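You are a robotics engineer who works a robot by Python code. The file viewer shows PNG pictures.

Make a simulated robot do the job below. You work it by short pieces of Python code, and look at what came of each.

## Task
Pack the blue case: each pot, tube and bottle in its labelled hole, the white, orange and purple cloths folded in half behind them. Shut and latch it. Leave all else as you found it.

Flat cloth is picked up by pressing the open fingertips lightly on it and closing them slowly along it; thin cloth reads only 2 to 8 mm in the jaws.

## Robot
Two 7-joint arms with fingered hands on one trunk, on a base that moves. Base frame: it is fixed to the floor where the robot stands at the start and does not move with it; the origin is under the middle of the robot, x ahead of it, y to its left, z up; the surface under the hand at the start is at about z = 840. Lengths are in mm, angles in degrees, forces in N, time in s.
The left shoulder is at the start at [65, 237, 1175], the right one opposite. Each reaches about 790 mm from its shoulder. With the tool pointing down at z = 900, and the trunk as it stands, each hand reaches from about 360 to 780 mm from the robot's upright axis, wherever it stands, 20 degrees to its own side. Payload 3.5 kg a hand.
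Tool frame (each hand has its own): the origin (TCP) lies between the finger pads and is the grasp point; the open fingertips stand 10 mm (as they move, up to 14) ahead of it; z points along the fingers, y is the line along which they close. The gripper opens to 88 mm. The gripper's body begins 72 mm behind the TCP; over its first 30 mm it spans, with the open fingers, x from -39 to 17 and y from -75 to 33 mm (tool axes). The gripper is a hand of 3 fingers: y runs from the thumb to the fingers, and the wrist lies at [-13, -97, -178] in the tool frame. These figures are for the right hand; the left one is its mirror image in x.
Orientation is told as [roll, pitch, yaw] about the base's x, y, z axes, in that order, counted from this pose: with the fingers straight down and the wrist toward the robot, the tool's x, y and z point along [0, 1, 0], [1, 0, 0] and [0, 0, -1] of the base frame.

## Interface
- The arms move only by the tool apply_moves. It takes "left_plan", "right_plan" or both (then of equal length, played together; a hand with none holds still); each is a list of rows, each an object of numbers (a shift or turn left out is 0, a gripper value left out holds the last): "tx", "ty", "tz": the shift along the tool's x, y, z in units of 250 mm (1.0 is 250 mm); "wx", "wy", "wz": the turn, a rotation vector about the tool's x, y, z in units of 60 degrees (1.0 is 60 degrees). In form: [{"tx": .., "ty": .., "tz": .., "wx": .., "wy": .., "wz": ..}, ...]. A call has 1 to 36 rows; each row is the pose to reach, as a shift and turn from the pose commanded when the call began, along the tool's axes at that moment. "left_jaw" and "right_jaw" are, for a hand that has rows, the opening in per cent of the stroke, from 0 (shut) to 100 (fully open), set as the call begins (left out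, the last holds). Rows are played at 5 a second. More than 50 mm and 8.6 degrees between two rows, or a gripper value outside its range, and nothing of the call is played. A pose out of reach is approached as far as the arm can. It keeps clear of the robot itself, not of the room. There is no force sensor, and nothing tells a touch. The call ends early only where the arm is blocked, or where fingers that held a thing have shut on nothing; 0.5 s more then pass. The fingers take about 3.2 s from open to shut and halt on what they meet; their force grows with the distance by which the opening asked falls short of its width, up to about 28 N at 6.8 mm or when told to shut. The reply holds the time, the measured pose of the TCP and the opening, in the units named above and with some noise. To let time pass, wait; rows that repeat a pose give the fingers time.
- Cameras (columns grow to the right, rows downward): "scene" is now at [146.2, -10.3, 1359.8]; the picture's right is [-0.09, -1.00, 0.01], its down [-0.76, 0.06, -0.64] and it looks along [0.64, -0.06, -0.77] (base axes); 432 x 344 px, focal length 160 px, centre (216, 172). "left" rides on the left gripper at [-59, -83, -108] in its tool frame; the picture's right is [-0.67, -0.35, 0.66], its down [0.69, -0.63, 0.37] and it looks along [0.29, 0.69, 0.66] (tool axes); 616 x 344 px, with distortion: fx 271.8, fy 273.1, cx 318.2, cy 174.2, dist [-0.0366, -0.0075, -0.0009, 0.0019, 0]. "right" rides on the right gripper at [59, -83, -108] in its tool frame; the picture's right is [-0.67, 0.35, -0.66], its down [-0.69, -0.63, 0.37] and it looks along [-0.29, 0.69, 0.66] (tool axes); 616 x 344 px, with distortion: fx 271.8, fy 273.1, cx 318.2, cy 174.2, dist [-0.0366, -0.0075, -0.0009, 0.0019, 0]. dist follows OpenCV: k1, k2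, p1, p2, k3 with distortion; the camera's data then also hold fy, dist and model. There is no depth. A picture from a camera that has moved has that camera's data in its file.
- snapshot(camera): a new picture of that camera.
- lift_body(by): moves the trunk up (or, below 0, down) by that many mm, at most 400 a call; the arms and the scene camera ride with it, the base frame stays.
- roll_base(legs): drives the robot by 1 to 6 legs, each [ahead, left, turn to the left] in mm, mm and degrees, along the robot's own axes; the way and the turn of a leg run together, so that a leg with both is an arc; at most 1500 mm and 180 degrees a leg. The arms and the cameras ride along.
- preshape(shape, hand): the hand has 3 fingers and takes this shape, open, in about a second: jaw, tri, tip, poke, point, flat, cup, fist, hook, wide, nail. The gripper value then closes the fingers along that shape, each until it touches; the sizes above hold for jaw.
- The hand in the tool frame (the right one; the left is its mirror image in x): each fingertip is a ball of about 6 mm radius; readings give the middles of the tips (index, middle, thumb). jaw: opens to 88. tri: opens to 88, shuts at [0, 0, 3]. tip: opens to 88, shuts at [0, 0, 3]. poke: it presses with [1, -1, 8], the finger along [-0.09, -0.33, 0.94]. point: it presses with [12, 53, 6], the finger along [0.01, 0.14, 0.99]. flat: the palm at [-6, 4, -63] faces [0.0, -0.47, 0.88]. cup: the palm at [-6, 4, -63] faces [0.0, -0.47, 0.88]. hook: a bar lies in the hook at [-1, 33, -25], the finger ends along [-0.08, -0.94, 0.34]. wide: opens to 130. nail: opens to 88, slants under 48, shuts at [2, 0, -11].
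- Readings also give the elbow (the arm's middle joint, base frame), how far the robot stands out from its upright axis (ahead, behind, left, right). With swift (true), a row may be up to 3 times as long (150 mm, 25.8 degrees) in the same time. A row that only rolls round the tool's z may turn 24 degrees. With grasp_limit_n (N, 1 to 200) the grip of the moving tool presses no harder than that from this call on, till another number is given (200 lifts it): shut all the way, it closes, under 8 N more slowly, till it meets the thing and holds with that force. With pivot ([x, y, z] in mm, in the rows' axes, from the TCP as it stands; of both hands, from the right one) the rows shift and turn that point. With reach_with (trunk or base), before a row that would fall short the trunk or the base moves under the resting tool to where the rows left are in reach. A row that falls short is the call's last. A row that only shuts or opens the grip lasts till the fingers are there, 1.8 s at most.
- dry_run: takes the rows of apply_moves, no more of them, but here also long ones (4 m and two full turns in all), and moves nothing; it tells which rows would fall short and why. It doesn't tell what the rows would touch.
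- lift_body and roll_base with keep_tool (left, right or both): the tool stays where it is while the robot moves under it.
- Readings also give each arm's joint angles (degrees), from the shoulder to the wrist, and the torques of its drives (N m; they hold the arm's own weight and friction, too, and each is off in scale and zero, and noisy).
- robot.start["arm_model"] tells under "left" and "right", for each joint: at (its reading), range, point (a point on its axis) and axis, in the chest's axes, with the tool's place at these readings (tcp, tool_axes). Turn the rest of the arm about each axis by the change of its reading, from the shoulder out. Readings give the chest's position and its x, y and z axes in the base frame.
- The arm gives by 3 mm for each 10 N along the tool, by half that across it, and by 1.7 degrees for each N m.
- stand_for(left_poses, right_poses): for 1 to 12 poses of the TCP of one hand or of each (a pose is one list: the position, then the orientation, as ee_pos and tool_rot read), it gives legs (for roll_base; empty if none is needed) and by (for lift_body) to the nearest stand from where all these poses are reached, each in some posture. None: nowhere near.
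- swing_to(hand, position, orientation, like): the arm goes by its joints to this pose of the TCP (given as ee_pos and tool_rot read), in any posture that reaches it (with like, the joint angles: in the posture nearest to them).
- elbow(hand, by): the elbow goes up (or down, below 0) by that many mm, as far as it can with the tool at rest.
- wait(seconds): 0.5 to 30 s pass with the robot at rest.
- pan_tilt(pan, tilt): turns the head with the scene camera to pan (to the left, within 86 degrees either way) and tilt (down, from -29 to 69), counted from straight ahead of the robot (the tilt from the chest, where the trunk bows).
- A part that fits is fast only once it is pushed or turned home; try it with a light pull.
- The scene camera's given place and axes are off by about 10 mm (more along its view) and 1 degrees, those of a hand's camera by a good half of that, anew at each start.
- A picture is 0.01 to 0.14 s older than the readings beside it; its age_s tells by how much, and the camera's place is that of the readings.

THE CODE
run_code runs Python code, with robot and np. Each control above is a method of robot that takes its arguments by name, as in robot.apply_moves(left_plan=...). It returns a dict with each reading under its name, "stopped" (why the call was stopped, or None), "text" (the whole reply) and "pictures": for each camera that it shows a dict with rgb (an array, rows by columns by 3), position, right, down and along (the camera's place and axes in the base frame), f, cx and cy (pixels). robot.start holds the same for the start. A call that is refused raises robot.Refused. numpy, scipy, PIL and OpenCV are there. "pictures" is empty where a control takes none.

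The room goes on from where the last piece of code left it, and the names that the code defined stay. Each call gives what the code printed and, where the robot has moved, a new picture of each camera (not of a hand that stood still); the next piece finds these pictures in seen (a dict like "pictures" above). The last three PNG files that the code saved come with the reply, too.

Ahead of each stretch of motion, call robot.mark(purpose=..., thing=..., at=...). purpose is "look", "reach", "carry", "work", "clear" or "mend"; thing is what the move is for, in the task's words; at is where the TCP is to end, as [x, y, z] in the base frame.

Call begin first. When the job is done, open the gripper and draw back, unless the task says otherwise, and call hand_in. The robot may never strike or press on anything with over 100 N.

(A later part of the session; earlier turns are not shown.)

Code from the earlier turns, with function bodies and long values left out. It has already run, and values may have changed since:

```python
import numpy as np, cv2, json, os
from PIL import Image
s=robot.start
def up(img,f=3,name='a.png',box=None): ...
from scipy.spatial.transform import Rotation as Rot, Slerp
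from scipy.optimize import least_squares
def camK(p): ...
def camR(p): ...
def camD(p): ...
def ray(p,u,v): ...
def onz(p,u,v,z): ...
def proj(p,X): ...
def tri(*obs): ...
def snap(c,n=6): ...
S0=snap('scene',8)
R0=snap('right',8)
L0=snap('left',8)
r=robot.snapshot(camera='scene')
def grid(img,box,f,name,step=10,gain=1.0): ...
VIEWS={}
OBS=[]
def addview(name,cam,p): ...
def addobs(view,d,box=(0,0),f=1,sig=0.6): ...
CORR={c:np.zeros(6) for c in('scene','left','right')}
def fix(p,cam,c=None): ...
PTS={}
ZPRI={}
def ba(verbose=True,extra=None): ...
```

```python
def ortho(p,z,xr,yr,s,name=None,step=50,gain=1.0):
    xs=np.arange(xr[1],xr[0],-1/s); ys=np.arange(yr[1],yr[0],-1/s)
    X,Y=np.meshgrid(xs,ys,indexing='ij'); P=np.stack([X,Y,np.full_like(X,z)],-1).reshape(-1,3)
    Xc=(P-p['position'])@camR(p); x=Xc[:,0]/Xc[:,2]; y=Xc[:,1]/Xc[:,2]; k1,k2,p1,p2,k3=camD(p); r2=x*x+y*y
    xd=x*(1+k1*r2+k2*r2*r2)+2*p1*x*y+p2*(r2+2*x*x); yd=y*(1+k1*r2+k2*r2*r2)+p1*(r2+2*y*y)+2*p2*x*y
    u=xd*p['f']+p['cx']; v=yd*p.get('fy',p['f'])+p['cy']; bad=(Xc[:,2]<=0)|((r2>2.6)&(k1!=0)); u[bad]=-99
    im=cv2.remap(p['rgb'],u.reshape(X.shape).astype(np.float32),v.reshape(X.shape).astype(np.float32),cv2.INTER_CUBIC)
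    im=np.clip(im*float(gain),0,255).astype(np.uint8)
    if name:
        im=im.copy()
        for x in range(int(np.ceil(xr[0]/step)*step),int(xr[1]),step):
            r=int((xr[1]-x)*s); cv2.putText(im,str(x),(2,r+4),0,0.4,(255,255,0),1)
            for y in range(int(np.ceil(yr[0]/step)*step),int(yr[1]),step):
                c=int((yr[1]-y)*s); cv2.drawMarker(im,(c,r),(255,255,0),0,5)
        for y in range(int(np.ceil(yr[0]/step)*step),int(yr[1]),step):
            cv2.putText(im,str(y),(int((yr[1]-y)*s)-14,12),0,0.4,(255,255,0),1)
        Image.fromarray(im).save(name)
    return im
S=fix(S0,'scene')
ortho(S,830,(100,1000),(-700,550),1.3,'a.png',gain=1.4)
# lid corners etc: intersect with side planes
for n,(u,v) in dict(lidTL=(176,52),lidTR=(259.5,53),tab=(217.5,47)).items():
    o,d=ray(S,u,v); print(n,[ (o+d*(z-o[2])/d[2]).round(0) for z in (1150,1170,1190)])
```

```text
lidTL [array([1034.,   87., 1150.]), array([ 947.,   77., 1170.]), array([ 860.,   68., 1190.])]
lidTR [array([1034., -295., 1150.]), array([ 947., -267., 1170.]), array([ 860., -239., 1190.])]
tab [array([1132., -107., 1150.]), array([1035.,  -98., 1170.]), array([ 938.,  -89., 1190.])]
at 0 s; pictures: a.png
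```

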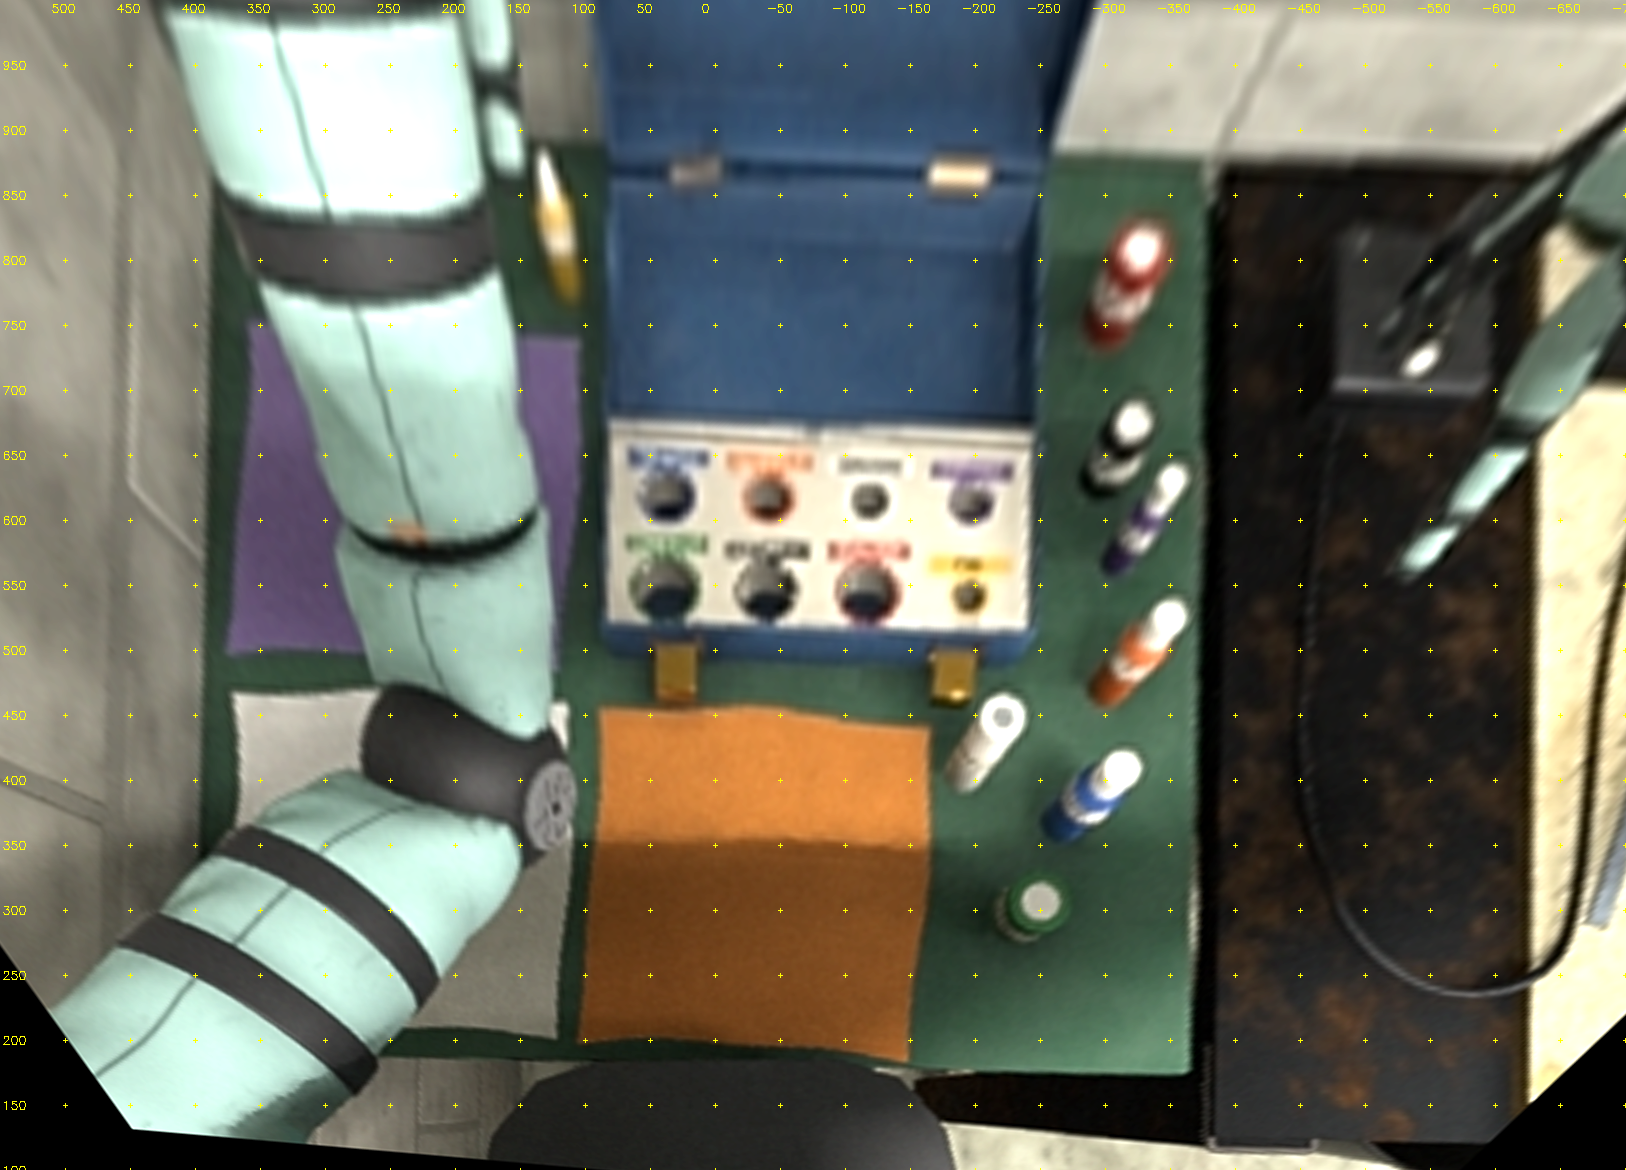

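```python
L=fix(L0,'left');R=fix(R0,'right')
print('left wall joint',tri((S,372/4-.5,690/4-.5),(L,715/3-.5,775/3-.5)))
for u,v in[(265/4,0),(390/4,272/4),(480/4,480/4)]:
    o,d=ray(S,u,v); print([(o+d*(x-o[0])/d[0]).round(0) for x in(890,910,930)])
print('back wall joint',tri((S,1087/4-.5,480/4-.5),(R,1085/3-.5,338/3-.5)), tri((S,1345/4-.5,293/4-.5),(R,1435/3-.5,120/3-.5)))
r=robot.dry_run(right_plan=[dict(tx=0.2,ty=0.2,tz=0.5)]);print(r)
r=robot.stand_for(left_poses=[[620,335,835,0,0,0]],right_poses=[[620,145,835,0,0,0]]);print(r)
r=robot.stand_for(left_poses=[[335,335,835,0,0,0]],right_poses=[[335,145,835,0,0,0]]);print(r)
r=robot.stand_for(left_poses=[[320,65,835,0,0,0]],right_poses=[[320,-130,835,0,0,0]]);print(r)
r=robot.stand_for(left_poses=[[780,20,900,0,0,0]],right_poses=[[780,-170,900,0,0,0]]);print(r)
r=robot.stand_for(right_poses=[[761,-305,862,0,0,0],[290,-240,860,0,0,0],[526,35,870,0,0,0],[595,34,900,0,0,0]]);print(r)
grid(S0['rgb'],(0,0,216,344),4,'a.png',20,1.3)
grid(L0['rgb'],(0,0,360,344),4,'b.png',20,1.6)
```

```text
left wall joint (array([715.6, 425.6, 858.9]), [96.7, 96.7])
[array([ 890.,  375., 1308.]), array([ 910.,  385., 1307.]), array([ 930.,  396., 1305.])]
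[array([ 890.,  377., 1130.]), array([ 910.,  387., 1124.]), array([ 930.,  398., 1118.])]
[array([890., 385., 907.]), array([910., 396., 895.]), array([930., 407., 882.])]
back wall joint (array([ 933.3, -404.3,  863.2]), [2.0, 2.0]) (array([ 567.2, -328.5, 1185.6]), [37.9, 37.9])
{'stopped': None, 'text': 'every row is in reach\nright fingertips at the last pose, as now bent (base frame): [[537.0, -254.0, 934.0], [538.0, -268.0, 933.0], [438.0, -259.0, 935.0]]', 'every row is in reach': '', 'right fingertips at the last pose, as now bent (base frame)': [[537.0, -254.0, 934.0], [538.0, -268.0, 933.0], [438.0, -259.0, 935.0]], 'pictures': {}}
{'stopped': None, 'text': 'legs: [[75.0, 150.0, 0.0]]\nby: 0.0', 'legs': [[75.0, 150.0, 0.0]], 'by': 0.0, 'pictures': {}}
{'stopped': None, 'text': 'legs: [[75.0, 0.0, 0.0]]\nby: 0.0', 'legs': [[75.0, 0.0, 0.0]], 'by': 0.0, 'pictures': {}}
{'stopped': None, 'text': 'legs: []\nby: 0.0', 'legs': [], 'by': 0.0, 'pictures': {}}
{'stopped': None, 'text': 'legs: [[75.0, -75.0, 0.0]]\nby: -100.0', 'legs': [[75.0, -75.0, 0.0]], 'by': -100.0, 'pictures': {}}
{'stopped': None, 'text': 'legs: [[0.0, 75.0, 0.0], [0.0, 0.0, 60.0]]\nby: 0.0', 'legs': [[0.0, 75.0, 0.0], [0.0, 0.0, 60.0]], 'by': 0.0, 'pictures': {}}
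at 0 s; pictures: scene, a.png, b.png
```

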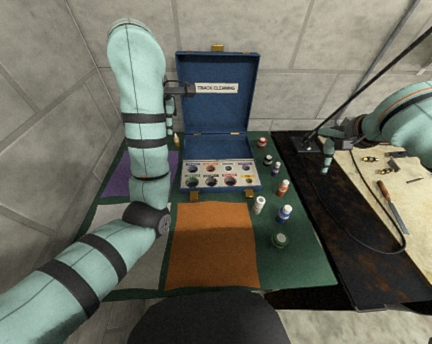

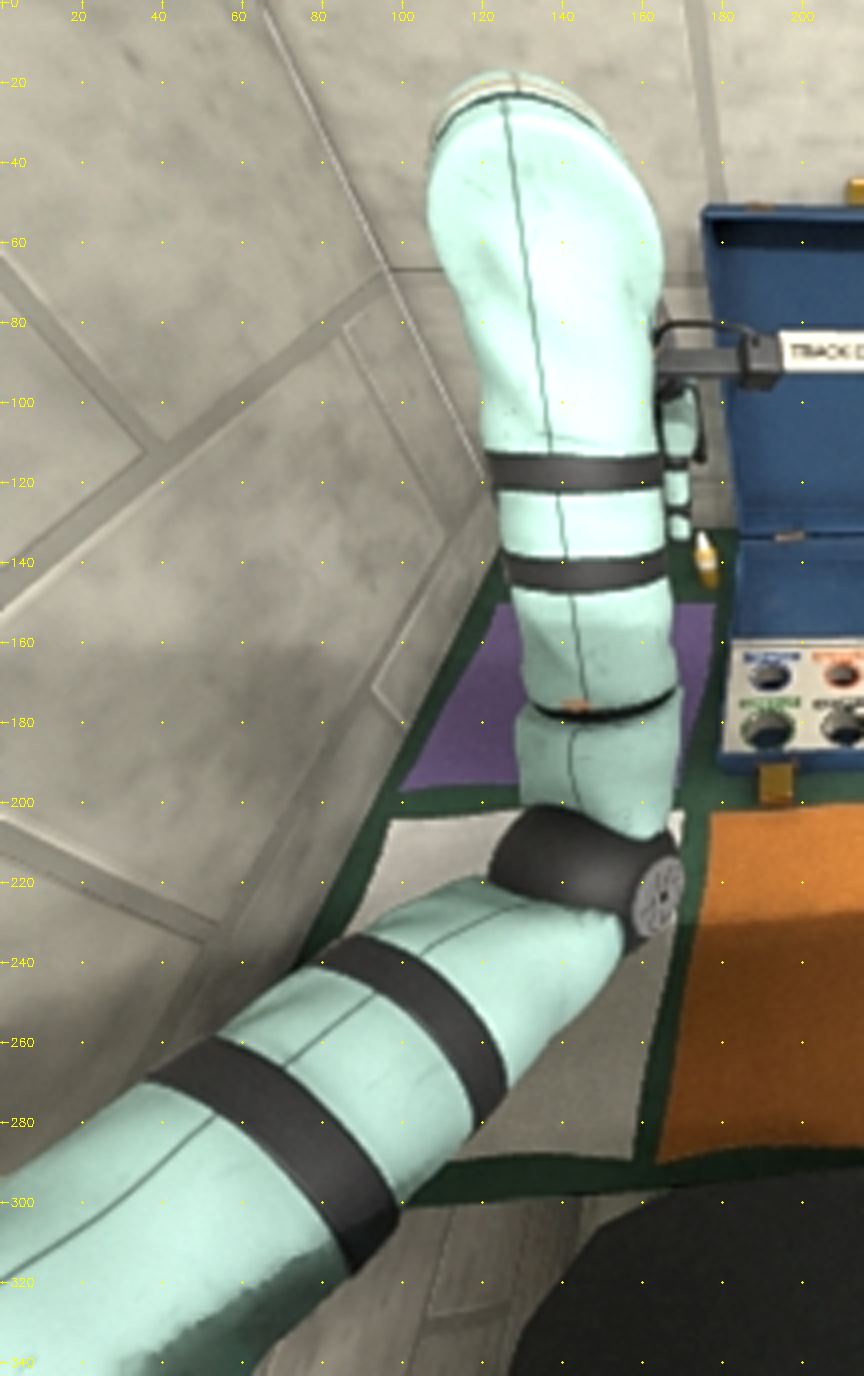

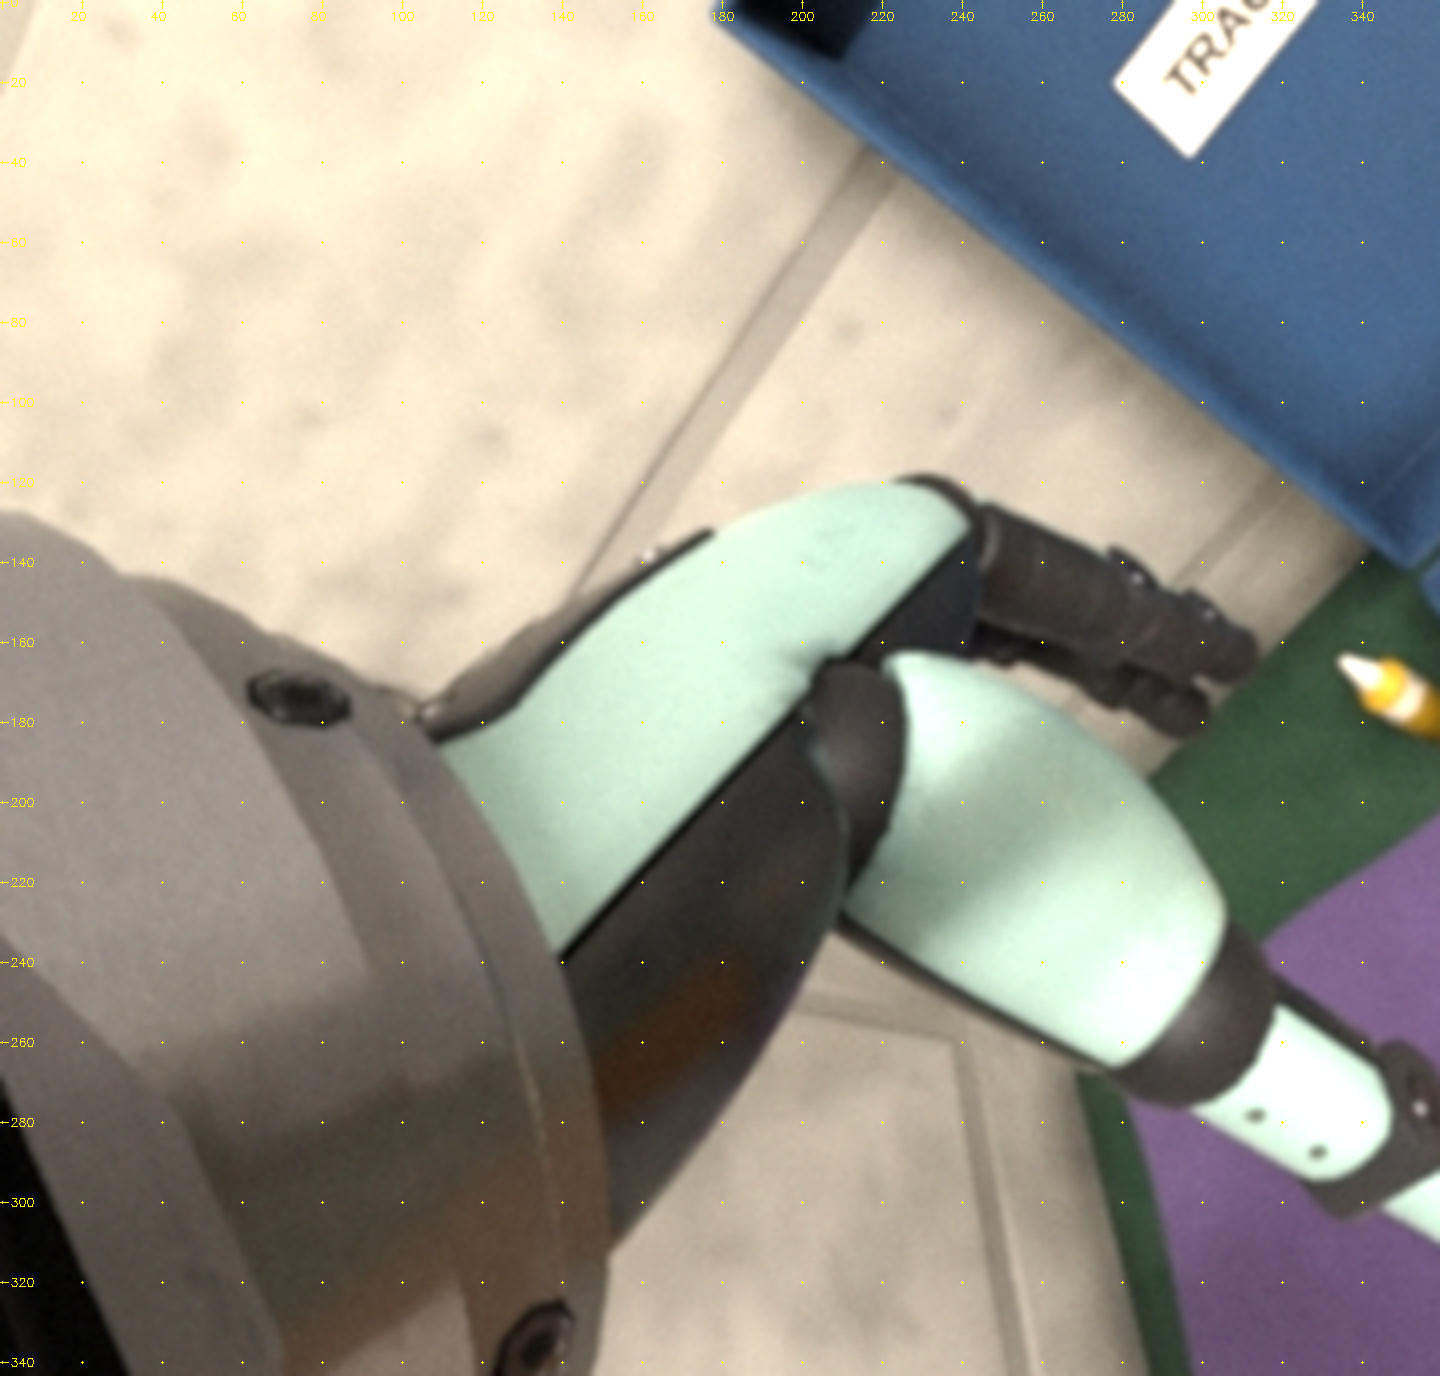

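```python
print('left wall joint',tri((S,444/4-.5,535/4-.5),(L,955/4-.5,1043/4-.5)))
R_0=np.array([[0,1,0],[1,0,0],[0,0,-1.]]).T
def rpy2R(r): return Rot.from_euler('xyz',r,degrees=True).as_matrix()@R_0
def R2rpy(Rm): return Rot.from_matrix(Rm@R_0.T).as_euler('xyz',degrees=True)
AM=robot.start['arm_model']
def fk(h,q,chest):
    m=AM[h]; T=np.eye(4); pts=[]; axs=[]
    for i in range(7):
        p=np.array(m['point'][i]);a=np.array(m['axis'][i]);a=a/np.linalg.norm(a)
        pts.append(T[:3,:3]@p+T[:3,3]); axs.append(T[:3,:3]@a)
        Rm=Rot.from_rotvec(a*np.radians(q[i]-m['at'][i])).as_matrix(); Ti=np.eye(4);Ti[:3,:3]=Rm;Ti[:3,3]=p-Rm@p; T=T@Ti
    tcp=T[:3,:3]@np.array(m['tcp'])+T[:3,3]; Rt=T[:3,:3]@np.array(m['tool_axes']).T
    cp,cR=chest
    return cp+cR@tcp,cR@Rt,np.array([cp+cR@p for p in pts]),np.array([cR@a for a in axs])
def chest_of(r): return np.array(r['chest position']),np.array(r['chest axes']).T
ST=dict(robot.start)
for h in('left','right'):
    t,Rt,pts,_=fk(h,ST[h+'_joint angles'],chest_of(ST)); print(h,t,R2rpy(Rt),pts)
def iks(h,pos,rpy,chest,n=40,seed=0):
    rng=np.array(AM[h]['range']); rs=np.random.RandomState(seed); Rd=rpy2R(rpy); out=[]
    for i in range(n):
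        q=rs.uniform(rng[:,0],rng[:,1])
        for it in range(60):
            t,Rt,pts,ax=fk(h,q,chest); e=np.r_[pos-t,200*Rot.from_matrix(Rd@Rt.T).as_rotvec()]
            if np.linalg.norm(e)<.5: out.append((q.copy(),pts[3],pts[5]));break
            J=np.array([np.r_[np.cross(ax[k],t-pts[k]),200*ax[k]] for k in range(7)]).T
            dq=J.T@np.linalg.solve(J@J.T+100*np.eye(6),e); dq*=min(1,.5/np.abs(dq).max()); q=np.clip(q+np.degrees(dq),rng[:,0],rng[:,1])
    return out
import time
t0=time.time()
for pos in([335,335,835],[620,335,835]):
    o=iks('left',np.array(pos,float),[0,0,0],chest_of(ST),20); print(pos)
    for q,e,w in sorted(o,key=lambda a:a[1][1]): print('  ',q.round(0),e.round(0),w.round(0))
print(time.time()-t0)
```

```text
left wall joint (array([804.6, 408.2, 888.9]), [2.4, 2.4])
left [ 552.9   72.5 1103.9] [0.1 0.1 0.1] [[  45.1  173.  1164.9]
 [  65.   236.6 1175. ]
 [ 132.5  200.3 1126.9]
 [ 305.1  112.4 1039.1]
 [ 369.3   95.4 1108.4]
 [ 456.2   84.7 1281.9]
 [ 489.4   84.9 1237.9]]
right [ 436.6 -308.  1062.3] [-0.  -0.1 -0. ] [[  45.2 -173.  1164.9]
 [  56.9 -239.3 1167. ]
 [  81.9 -324.5 1150.4]
 [ 166.6 -517.6 1122.2]
 [ 237.5 -466.5 1161.7]
 [ 339.5 -320.7 1240.1]
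 [ 372.6 -320.7 1196.2]]
[335, 335, 835]
   [  88.  -23.  133.  138.   22. -114.  -71.] [ 299.   73. 1072.] [ 238.  348. 1013.]
   [  13.  -23.   47.  138.   50. -122.   -4.] [ 90. 139. 883.] [ 238.  348. 1013.]
   [  13.  -23.   47.  138.   50. -122.   -4.] [ 90. 139. 883.] [ 238.  348. 1013.]
   [  11.  -21.   44.  138.   50. -122.   -2.] [ 82. 147. 879.] [ 238.  348. 1013.]
   [ -6.   2.  23. 137. 164. 111. 129.] [  5. 265. 866.] [ 238.  348. 1013.]
   [ -10.   17.   15.  137.   56. -102.   31.] [-18. 334. 884.] [ 238.  348. 1013.]
   [-14.  34.   8. 136.  55. -91.  44.] [-28. 412. 926.] [ 238.  348. 1013.]
   [ 46.  98. -85. 139.  22. -54. 111.] [ 122.  533. 1199.] [ 238.  348. 1013.]
[620, 335, 835]
   [ 76. -11.  94.  76. 126.  76. 100.] [ 322.  145. 1045.] [ 523.  348. 1013.]
   [ 74. -11.  91.  76. -10. -77. -36.] [ 320.  147. 1038.] [ 523.  348. 1013.]
   [102.   3. 143.  75. -41. -50. -73.] [ 362.  168. 1169.] [ 523.  348. 1013.]
   [ 49.  -0.  43.  75.  20. -89.  -2.] [271. 223. 953.] [ 523.  348. 1013.]
   [ 48.   1.  41.  75. 149.  89. 127.] [269. 229. 950.] [ 523.  348. 1013.]
   [ 43.   8.  28.  75.  30. -89.   9.] [257. 265. 941.] [ 523.  348. 1013.]
   [ 41.  13.  20.  75. 164.  88. 143.] [251. 292. 940.] [ 523.  348. 1013.]
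   [ 39.  21.  10.  75.  42. -86.  22.] [245. 325. 946.] [ 523.  348. 1013.]
   [ 39.  28.  -1.  75.  48. -82.  28.] [241. 357. 958.] [ 523.  348. 1013.]
   [ 39.  32.  -6.  75.  51. -80.  31.] [240. 372. 966.] [ 523.  348. 1013.]
   [ 39.  35. -10.  75.  53. -78.  33.] [241. 383. 974.] [ 523.  348. 1013.]
   [  95.   56. -129.   75. -119.   17. -113.] [ 320.  398. 1209.] [ 524.  348. 1013.]
   [  45.   49.  -33.   75. -154.   66. -172.] [ 248.  428. 1026.] [ 523.  348. 1013.]
   [  45.   49.  -33.   75. -154.   66. -172.] [ 248.  428. 1026.] [ 523.  348. 1013.]
   [  45.   49.  -33.   75. -154.   66. -172.] [ 248.  428. 1026.] [ 523.  348. 1013.]
   [  78.   62.  -97.   76. -125.   34. -135.] [ 292.  436. 1159.] [ 523.  348. 1013.]
   [ 69.  62. -81.  76.  71. -42.  58.] [ 279.  445. 1129.] [ 523.  348. 1013.]
0.5761597156524658
at 0 s; pictures: none, as the robot has not moved
```

```python
robot.mark(purpose='look',thing='lamp beside the table',at=[440,-310,1059])
r=robot.pan_tilt(pan=-48,tilt=25); print(r['text'])
S1=snap('scene',6); addview('S1','scene',S1)
grid(S1['rgb'],(0,0,432,344),4,'a.png',20,1.1)
```

```text
time_s: 1.5
left_ee_pos: [556.2, 70.8, 1101.1]
left_tool_rot: [0.2, 0.3, 0.1]
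left_grip_width: 87.6
left_shape: jaw
left_fingertips: [[-4.6, 49.8, 1.9], [8.9, 49.9, 3.3], [-0.1, -49.9, 0.7]]
left_joint angles: [69.4, -13.8, 11.1, 96.8, 45.6, -157.9, 72.1]
left_joint torques: [13.3, 1.29, -0.61, 2.5, 0.0, 0.08, 0.13]
left_elbow: [305.0, 112.0, 1039.0]
right_ee_pos: [440.0, -309.8, 1059.6]
right_tool_rot: [0.1, 0.1, 0.0]
right_grip_width: 87.6
right_shape: jaw
right_fingertips: [[4.9, 48.8, 2.4], [-8.7, 49.7, 2.7], [0.0, -49.8, 0.9]]
right_joint angles: [35.2, 76.1, -5.2, 129.4, 101.8, -109.9, 84.0]
right_joint torques: [7.11, 7.91, 5.21, -0.31, -0.27, 0.13, 0.05]
right_elbow: [167.0, -518.0, 1122.0]
trunk travel left (down, up): [-245.0, 210.0]
robot x, y, heading: [-1.4, -0.5, 0.1]
stands out: [620.0, 230.0, 320.0, 590.0]
chest position: [8.8, -1.9, 1168.4]
chest axes: [[0.9927, 0.0002, -0.1202], [0.0, 1.0, 0.0016], [0.1202, -0.0016, 0.9927]]
head pan, tilt: [-48.1, 24.9]
at 2 s; pictures: scene, a.png
```

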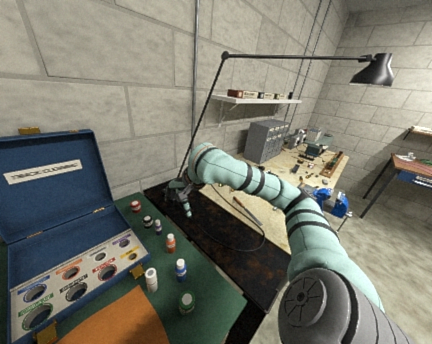

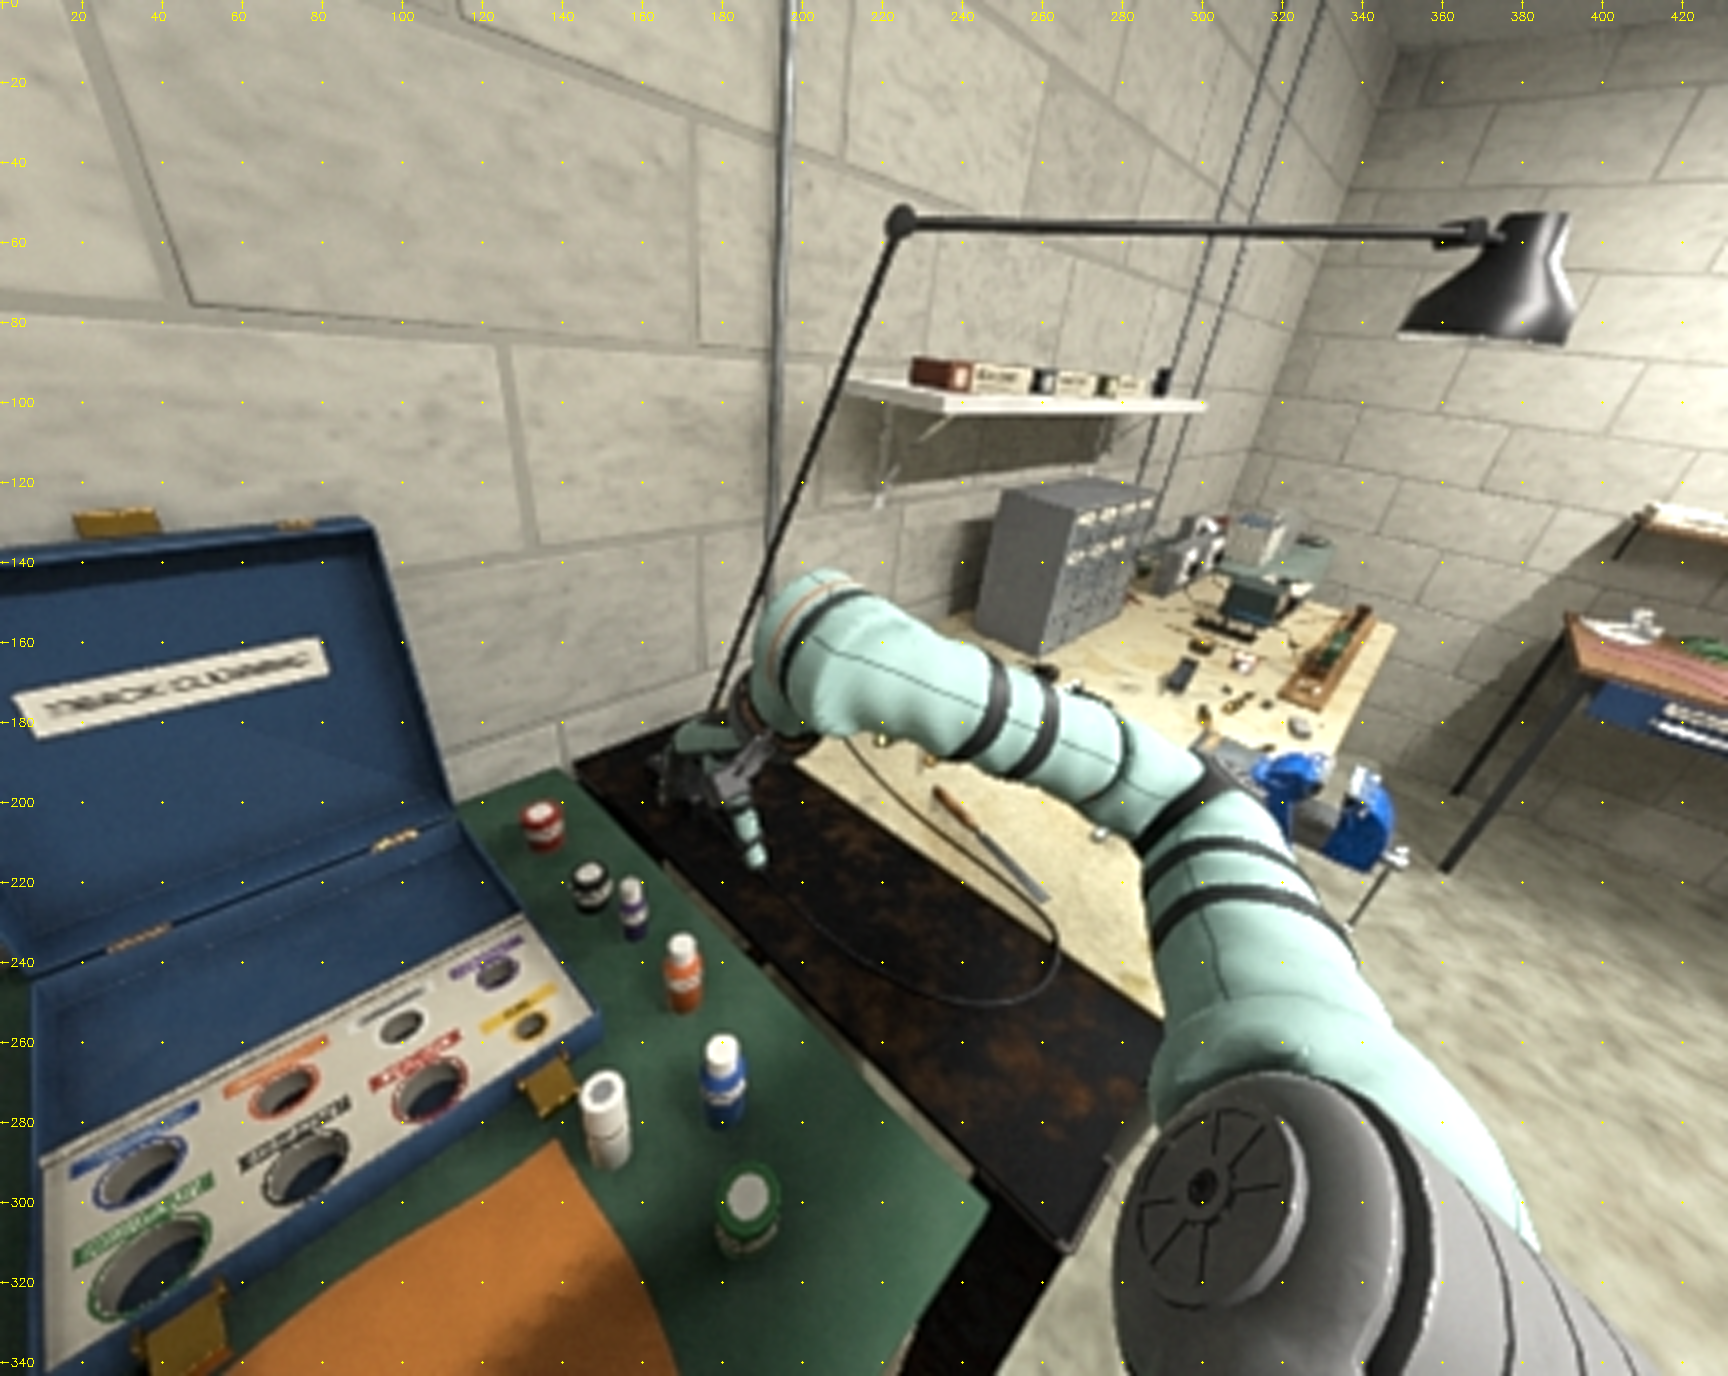

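```python
addobs('S1',dict(h_track=(140,1172),h_wheels=(284,1091),h_swabs=(401,1027),h_contact=(497,971),h_grease=(150,1266),h_graphite=(305,1165),h_polish=(429,1090),h_oil=(530,1026),
 t_red=(539,812),t_black=(590,872),t_purple=(630,887),t_orange=(682,944),t_white=(604,1088),t_blue=(722,1050),hingeR=(395,841),hingeL=(138,938),oFR=(555,1139)),(0,0),4,0.5)
ba()
HS=('left','right')
CMD={h:(np.array(r[h+'_ee_pos'],float),rpy2R(r[h+'_tool_rot'])) for h in HS}; ST=dict(r)
def meas(h): return np.array(ST[h+'_ee_pos'],float),rpy2R(ST[h+'_tool_rot'])
def sync(hs=HS):
    for h in hs: CMD[h]=meas(h)
def upd(r,show=True,hs=HS):
    ST.update({k:v for k,v in r.items() if k not in('pictures',)})
    if show:
        known=('time_s','left_','right_','trunk travel','robot x','stands out','chest','head pan')
        extra=[l for l in r['text'].split('\n') if not l.startswith(known)]
        print('t',r.get('time_s'),'stopped',r['stopped'],extra,'base',ST['robot x, y, heading'],'chest',ST['chest position'],'out',ST['stands out'])
        for h in hs: print(' ',h,ST[h+'_ee_pos'],ST[h+'_tool_rot'],'w',ST[h+'_grip_width'],'elb',ST[h+'_elbow'],'q',np.round(ST[h+'_joint angles']).astype(int).tolist(),'err',meas(h)[0]-CMD[h][0])
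    return r
def dense(start,wps,blend):
    P=[start[0]];Rs=[start[1]]
    for w in wps:
        P.append(np.array(w[:3],float)); Rs.append(rpy2R(w[3:6]) if len(w)>3 else Rs[-1])
    Q=[Rot.from_matrix(x) for x in Rs]; out=[]; 
    V=np.array([np.r_[p,np.degrees((q*Q[0].inv()).as_rotvec())*5.5] for p,q in zip(P,Q)])
    ln=lambda d:max(np.linalg.norm(d[:3]),np.linalg.norm(d[3:]),1e-6)
    pts=[V[0]]
    for i in range(1,len(V)-1):
        a=V[i-1]-V[i];b=V[i+1]-V[i]; A=V[i]+a*min(.5,blend/ln(a));B=V[i]+b*min(.5,blend/ln(b))
        for t in np.linspace(0,1,9): pts.append((1-t)**2*A+2*t*(1-t)*V[i]+t*t*B)
    pts.append(V[-1]); pts=np.array(pts); s=np.r_[0,np.cumsum([ln(d) for d in np.diff(pts,axis=0)])]
    def at(f):
        v=np.array([np.interp(f*s[-1],s,pts[:,k]) for k in range(6)])
        return v[:3],(Rot.from_rotvec(np.radians(v[3:]/5.5))*Q[0]).as_matrix()
    return at,s[-1]
def prof(n):
    w=np.array([min(1,(i+1)/2.5,(n-i)/3.) for i in range(n)]); return np.cumsum(w)/w.sum()
def torows(start,poses):
    p0,R0_=start; rows=[]
    for p,Rm in poses:
        t=R0_.T@(p-p0)/250; w=np.degrees(Rot.from_matrix(R0_.T@Rm).as_rotvec())/60
        rows.append(dict(zip(('tx','ty','tz','wx','wy','wz'),map(float,np.r_[t,w]))))
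    return rows
def plan(left=None,right=None,step=40,blend=40,nmin=1):
    W={h:w for h,w in(('left',left),('right',right)) if w is not None}
    D={h:dense(CMD[h],w if np.ndim(w[0]) else [w],blend) for h,w in W.items()}
    Lm=max(d[1] for d in D.values()); n=nmin
    while np.max(np.diff(np.r_[0,prof(n)]))*Lm>step: n+=1
    return {h:[D[h][0](f) for f in prof(n)] for h in D}
def jawpct(w): return float(np.clip(w/88*100,0,100))
def play(PP,lw=None,rw=None,dry=False,show=True,**kw):
    a={h+'_plan':torows(CMD[h],ps) for h,ps in PP.items()}
    if dry:
        t=robot.dry_run(**a)['text']; print([l for l in t.split('\n') if 'fingertips' not in l]); return
    if lw is not None: a['left_jaw']=jawpct(lw)
    if rw is not None: a['right_jaw']=jawpct(rw)
    r=robot.apply_moves(**a,**kw)
    for h,ps in PP.items(): CMD[h]=ps[-1]
    upd(r,show,tuple(PP))
    if r['stopped']: sync(tuple(PP)); print('!!! STOPPED',r['stopped'])
    return r
def go(left=None,right=None,lw=None,rw=None,step=40,blend=40,nmin=1,dry=False,show=True,**kw):
    return play(plan(left,right,step,blend,nmin),lw,rw,dry,show,**kw)
print('green',onz(fix(S0,'scene'),1093/9+159.5,1105/9+114.5,866))
g=[292,-236]
for yaw in(0,30,60,80): 
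    print(yaw);go(right=[[*g,950,0,0,yaw],[*g,860,0,0,yaw],[*g,950,0,0,yaw],[527,35,950,0,0,yaw],[527,35,868,0,0,yaw]],dry=True,step=45)
```

```text
scene [-0.55, 0.83, 10.32, 0.49, 0.89, -0.67]
left [-2.35, 3.37, -3.02, 0.11, 0.11, 0.4]
right [0.8, 0.49, 4.19, -0.03, -0.14, 0.24]
h_track [594.8  35.1 856.6] sd [5.2 3.3 5.7]
h_wheels [593.2 -38.7 856.6] sd [5.2 3.1 5.7]
h_swabs [ 591.5 -112.2  856.6] sd [5.2 3.  5.7]
h_contact [ 589.3 -186.5  856.7] sd [5.3 3.1 5.7]
h_grease [526.5  36.8 856.7] sd [4.5 3.1 5.7]
h_graphite [525.5 -36.9 856.7] sd [4.5 2.9 5.7]
h_polish [ 522.9 -110.4  856.7] sd [4.5 2.8 5.7]
h_oil [ 521.3 -184.6  856.6] sd [4.5 2.9 5.7]
t_red [ 760.  -304.3  868.8] sd [10.3  4.7  8.2]
t_black [ 636.5 -298.5  868.1] sd [7.5 4.1 7.7]
t_purple [ 572.9 -309.3  891.6] sd [6.3 4.  7.2]
t_orange [ 473.2 -301.1  902.2] sd [4.4 3.6 6.3]
t_white [ 404.7 -189.   908. ] sd [3.4 2.6 5.2]
t_blue [ 369.2 -265.7  907.5] sd [3.2 3.  5.4]
t_oil [780.2 112.8 901.9] sd [12.4  5.3 10.7]
hingeR [ 817.1 -175.8  864.3] sd [8.4 3.9 6.4]
hingeL [820.3  13.3 865.1] sd [11.6  4.1  9.4]
oFR [ 441.7 -163.9  826.9] sd [3.8 2.7 6.1]
pFR [746.3 107.2 825.1] sd [ 9.6  4.9 10.2]
cFR [ 490.6 -228.3  861.9] sd [5.4 3.1 9.5]
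cFL [499.1  79.8 861.4] sd [4.4 3.6 9.1]
rms 0.21765966665670158 []
green [ 295.5 -231.8  866. ]
0
['right hand would fall short: row 3, 4, 5, 6, 7, 8, 9, 10, 11, 16 (row 3: joint 4 at its end (1 is at the shoulder); short by 16.0 mm and 0.0 degrees; another posture of the arm reaches the last pose; with reach_with the robot looks for a place from which the rows are in reach)']
30
['right hand would fall short: row 4, 5, 6, 7, 8, 9, 12, 13, 14, 15, 16, 17, 18, 19 (row 4: joint 1, 4 at its end (1 is at the shoulder); short by 9.0 mm and 1.0 degrees; another posture of the arm reaches the last pose; with reach_with the robot looks for a place from which the rows are in reach)']
60
['right hand would fall short: row 15, 16, 17, 18, 19, 20, 21, 22 (row 15: joint 1, 2 at its end (1 is at the shoulder); short by 15.0 mm and 0.0 degrees; another posture of the arm reaches the last pose; with reach_with the robot looks for a place from which the rows are in reach)']
80
['every row is in reach']
at 2 s; pictures: scene
```

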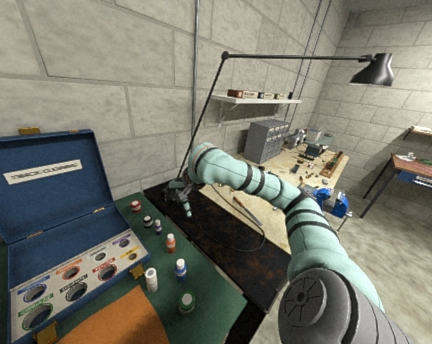

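```python
robot.mark(purpose='reach',thing='green grease pot',at=[295,-232,960])
upd(robot.pan_tilt(pan=-5,tilt=48),False)
Lw=[[620,190,1030,0,0,-15]];Rw=[[330,-250,1000,0,0,70],[295,-232,960,0,0,80]]
go(left=Lw,right=Rw,dry=True)
r=go(left=Lw,right=Rw,rw=70)
R1=snap('right');L1=snap('left');S2=snap('scene')
addview('R1','right',R1);addview('L1','left',L1);addview('S2','scene',S2)
grid(R1['rgb'],(0,0,616,344),3,'a.png',20,1.3)
grid(L1['rgb'],(250,0,616,344),4,'b.png',20,1.3)
```

```text
['every row is in reach']
t 6.9 stopped None ["left joints allow a turn about the tool's z of: [90.0, -120.0]", "right joints allow a turn about the tool's z of: [10.0, -190.0]"] base [-1.4, -0.5, 0.1] chest [8.5, -0.7, 1168.8] out [680.0, 230.0, 360.0, 560.0]
  left [619.3, 191.2, 1031.8] [0.1, -0.1, -14.8] w 87.6 elb [319.0, 299.0, 1024.0] q [59, 22, -2, 88, 69, -122, 48] err [-0.7  1.2  1.8]
  right [294.4, -231.2, 960.9] [0.0, 0.0, 80.0] w 70.4 elb [97.0, -484.0, 992.0] q [10, 54, 8, 140, 128, -111, 8] err [-0.6  0.8  0.9]
at 7 s; pictures: scene, right, left, a.png, b.png
```

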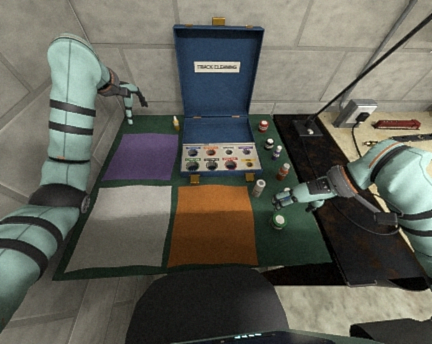

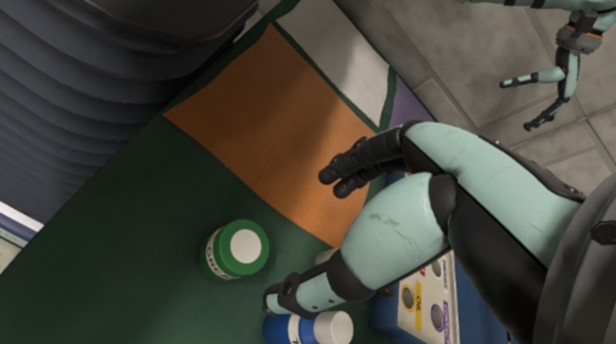

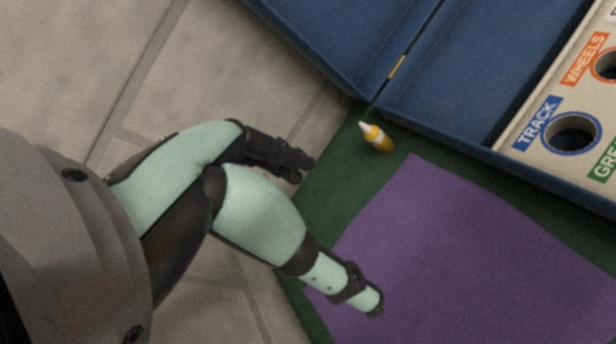

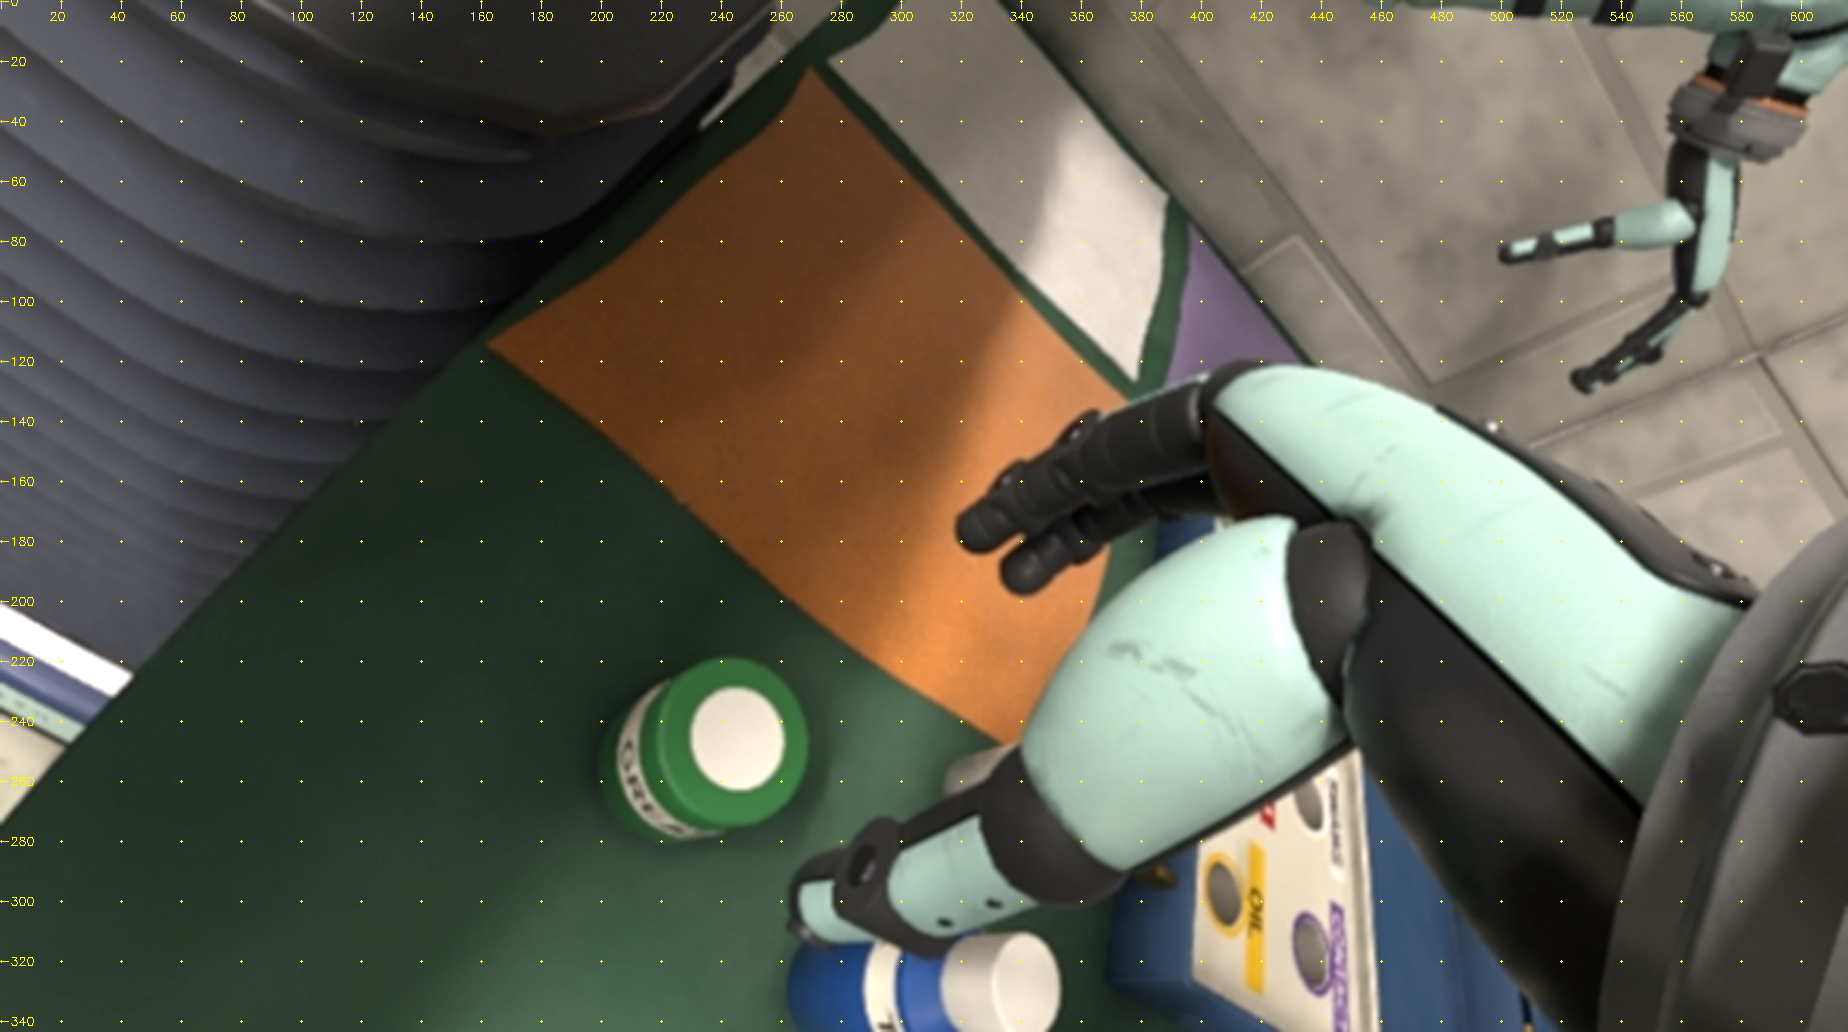

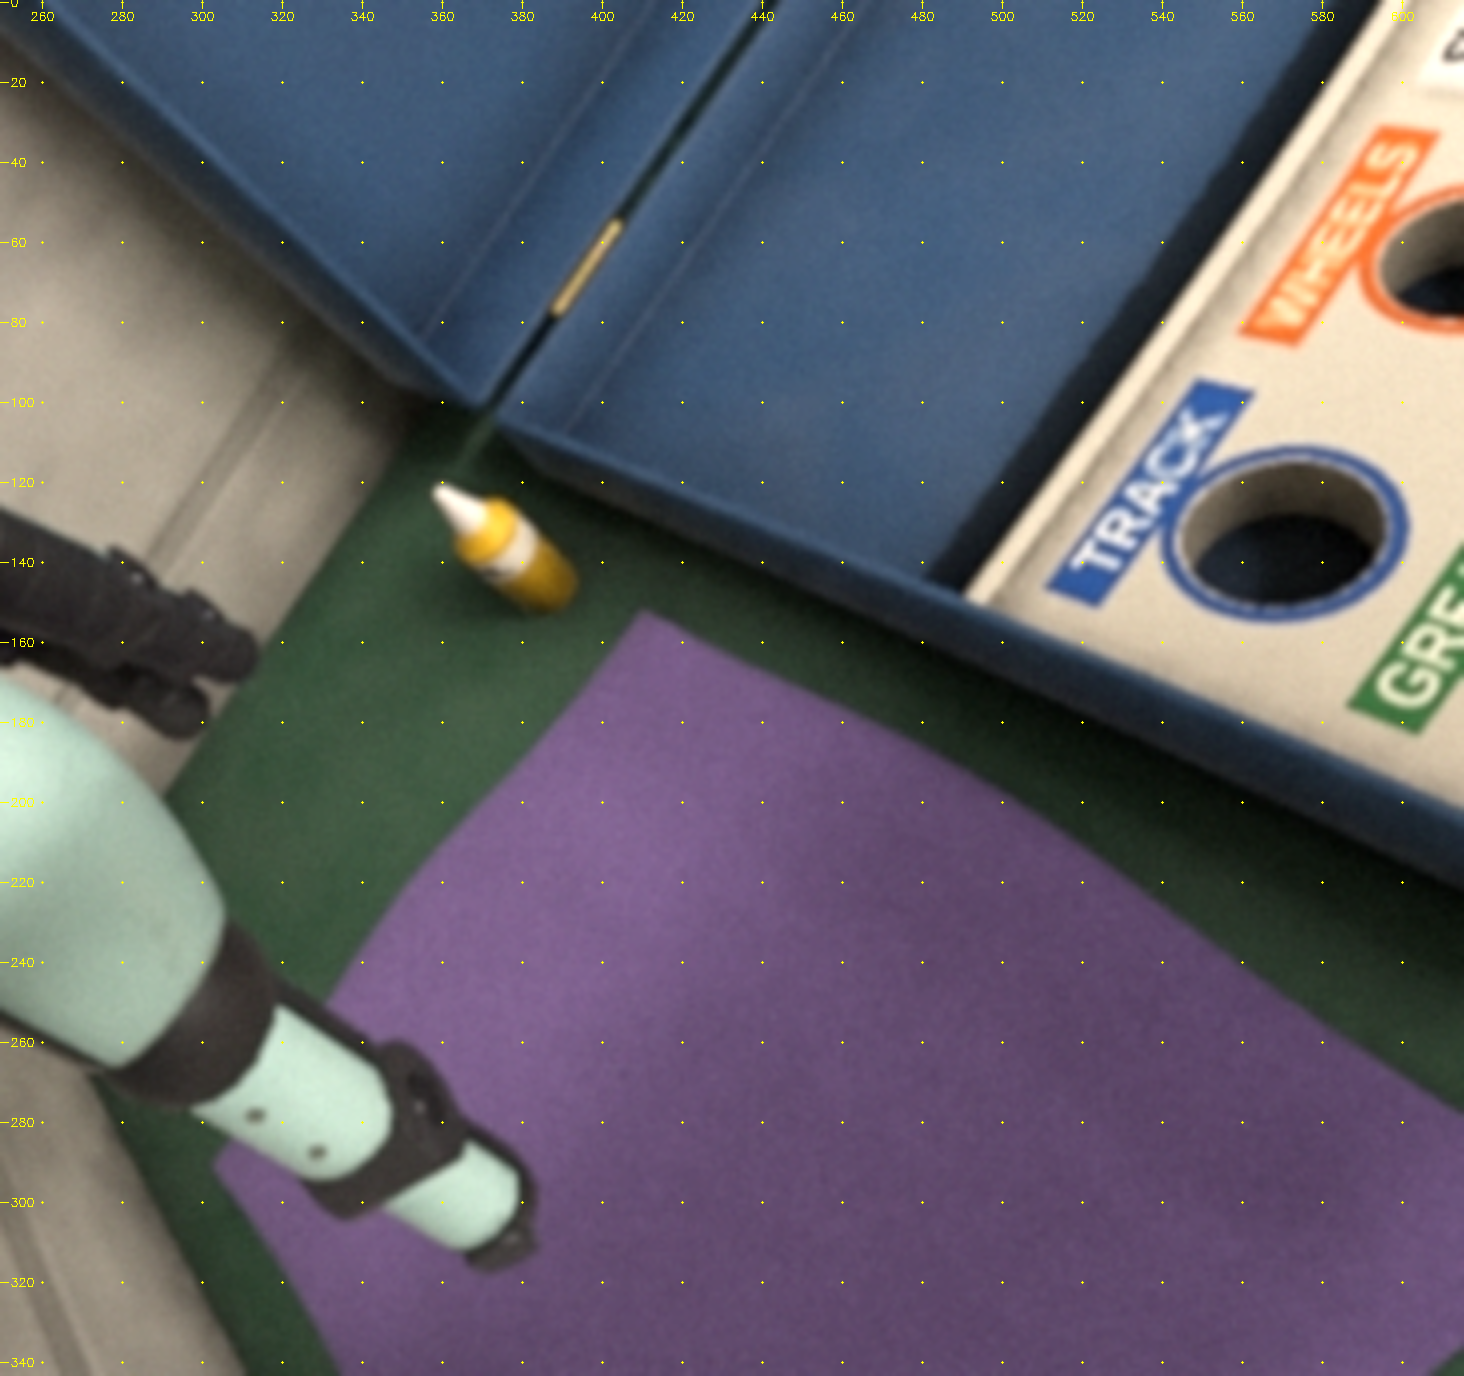

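```python
print(ST['right_fingertips'],ST['left_fingertips'])
grid(S2['rgb'],(45,105,200,285),8,'a.png',10,1.5)
grid(S2['rgb'],(165,105,310,285),8,'b.png',10,1.3)
grid(R1['rgb'],(190,150,370,344),7,'c.png',10,1.8)
```

```text
[[4.8, 40.4, 3.8], [-9.1, 40.5, 2.5], [-0.5, -41.6, 3.0]] [[-4.6, 49.8, 1.9], [8.9, 49.9, 3.3], [-0.1, -49.9, 0.7]]
at 7 s; pictures: a.png, b.png, c.png
```

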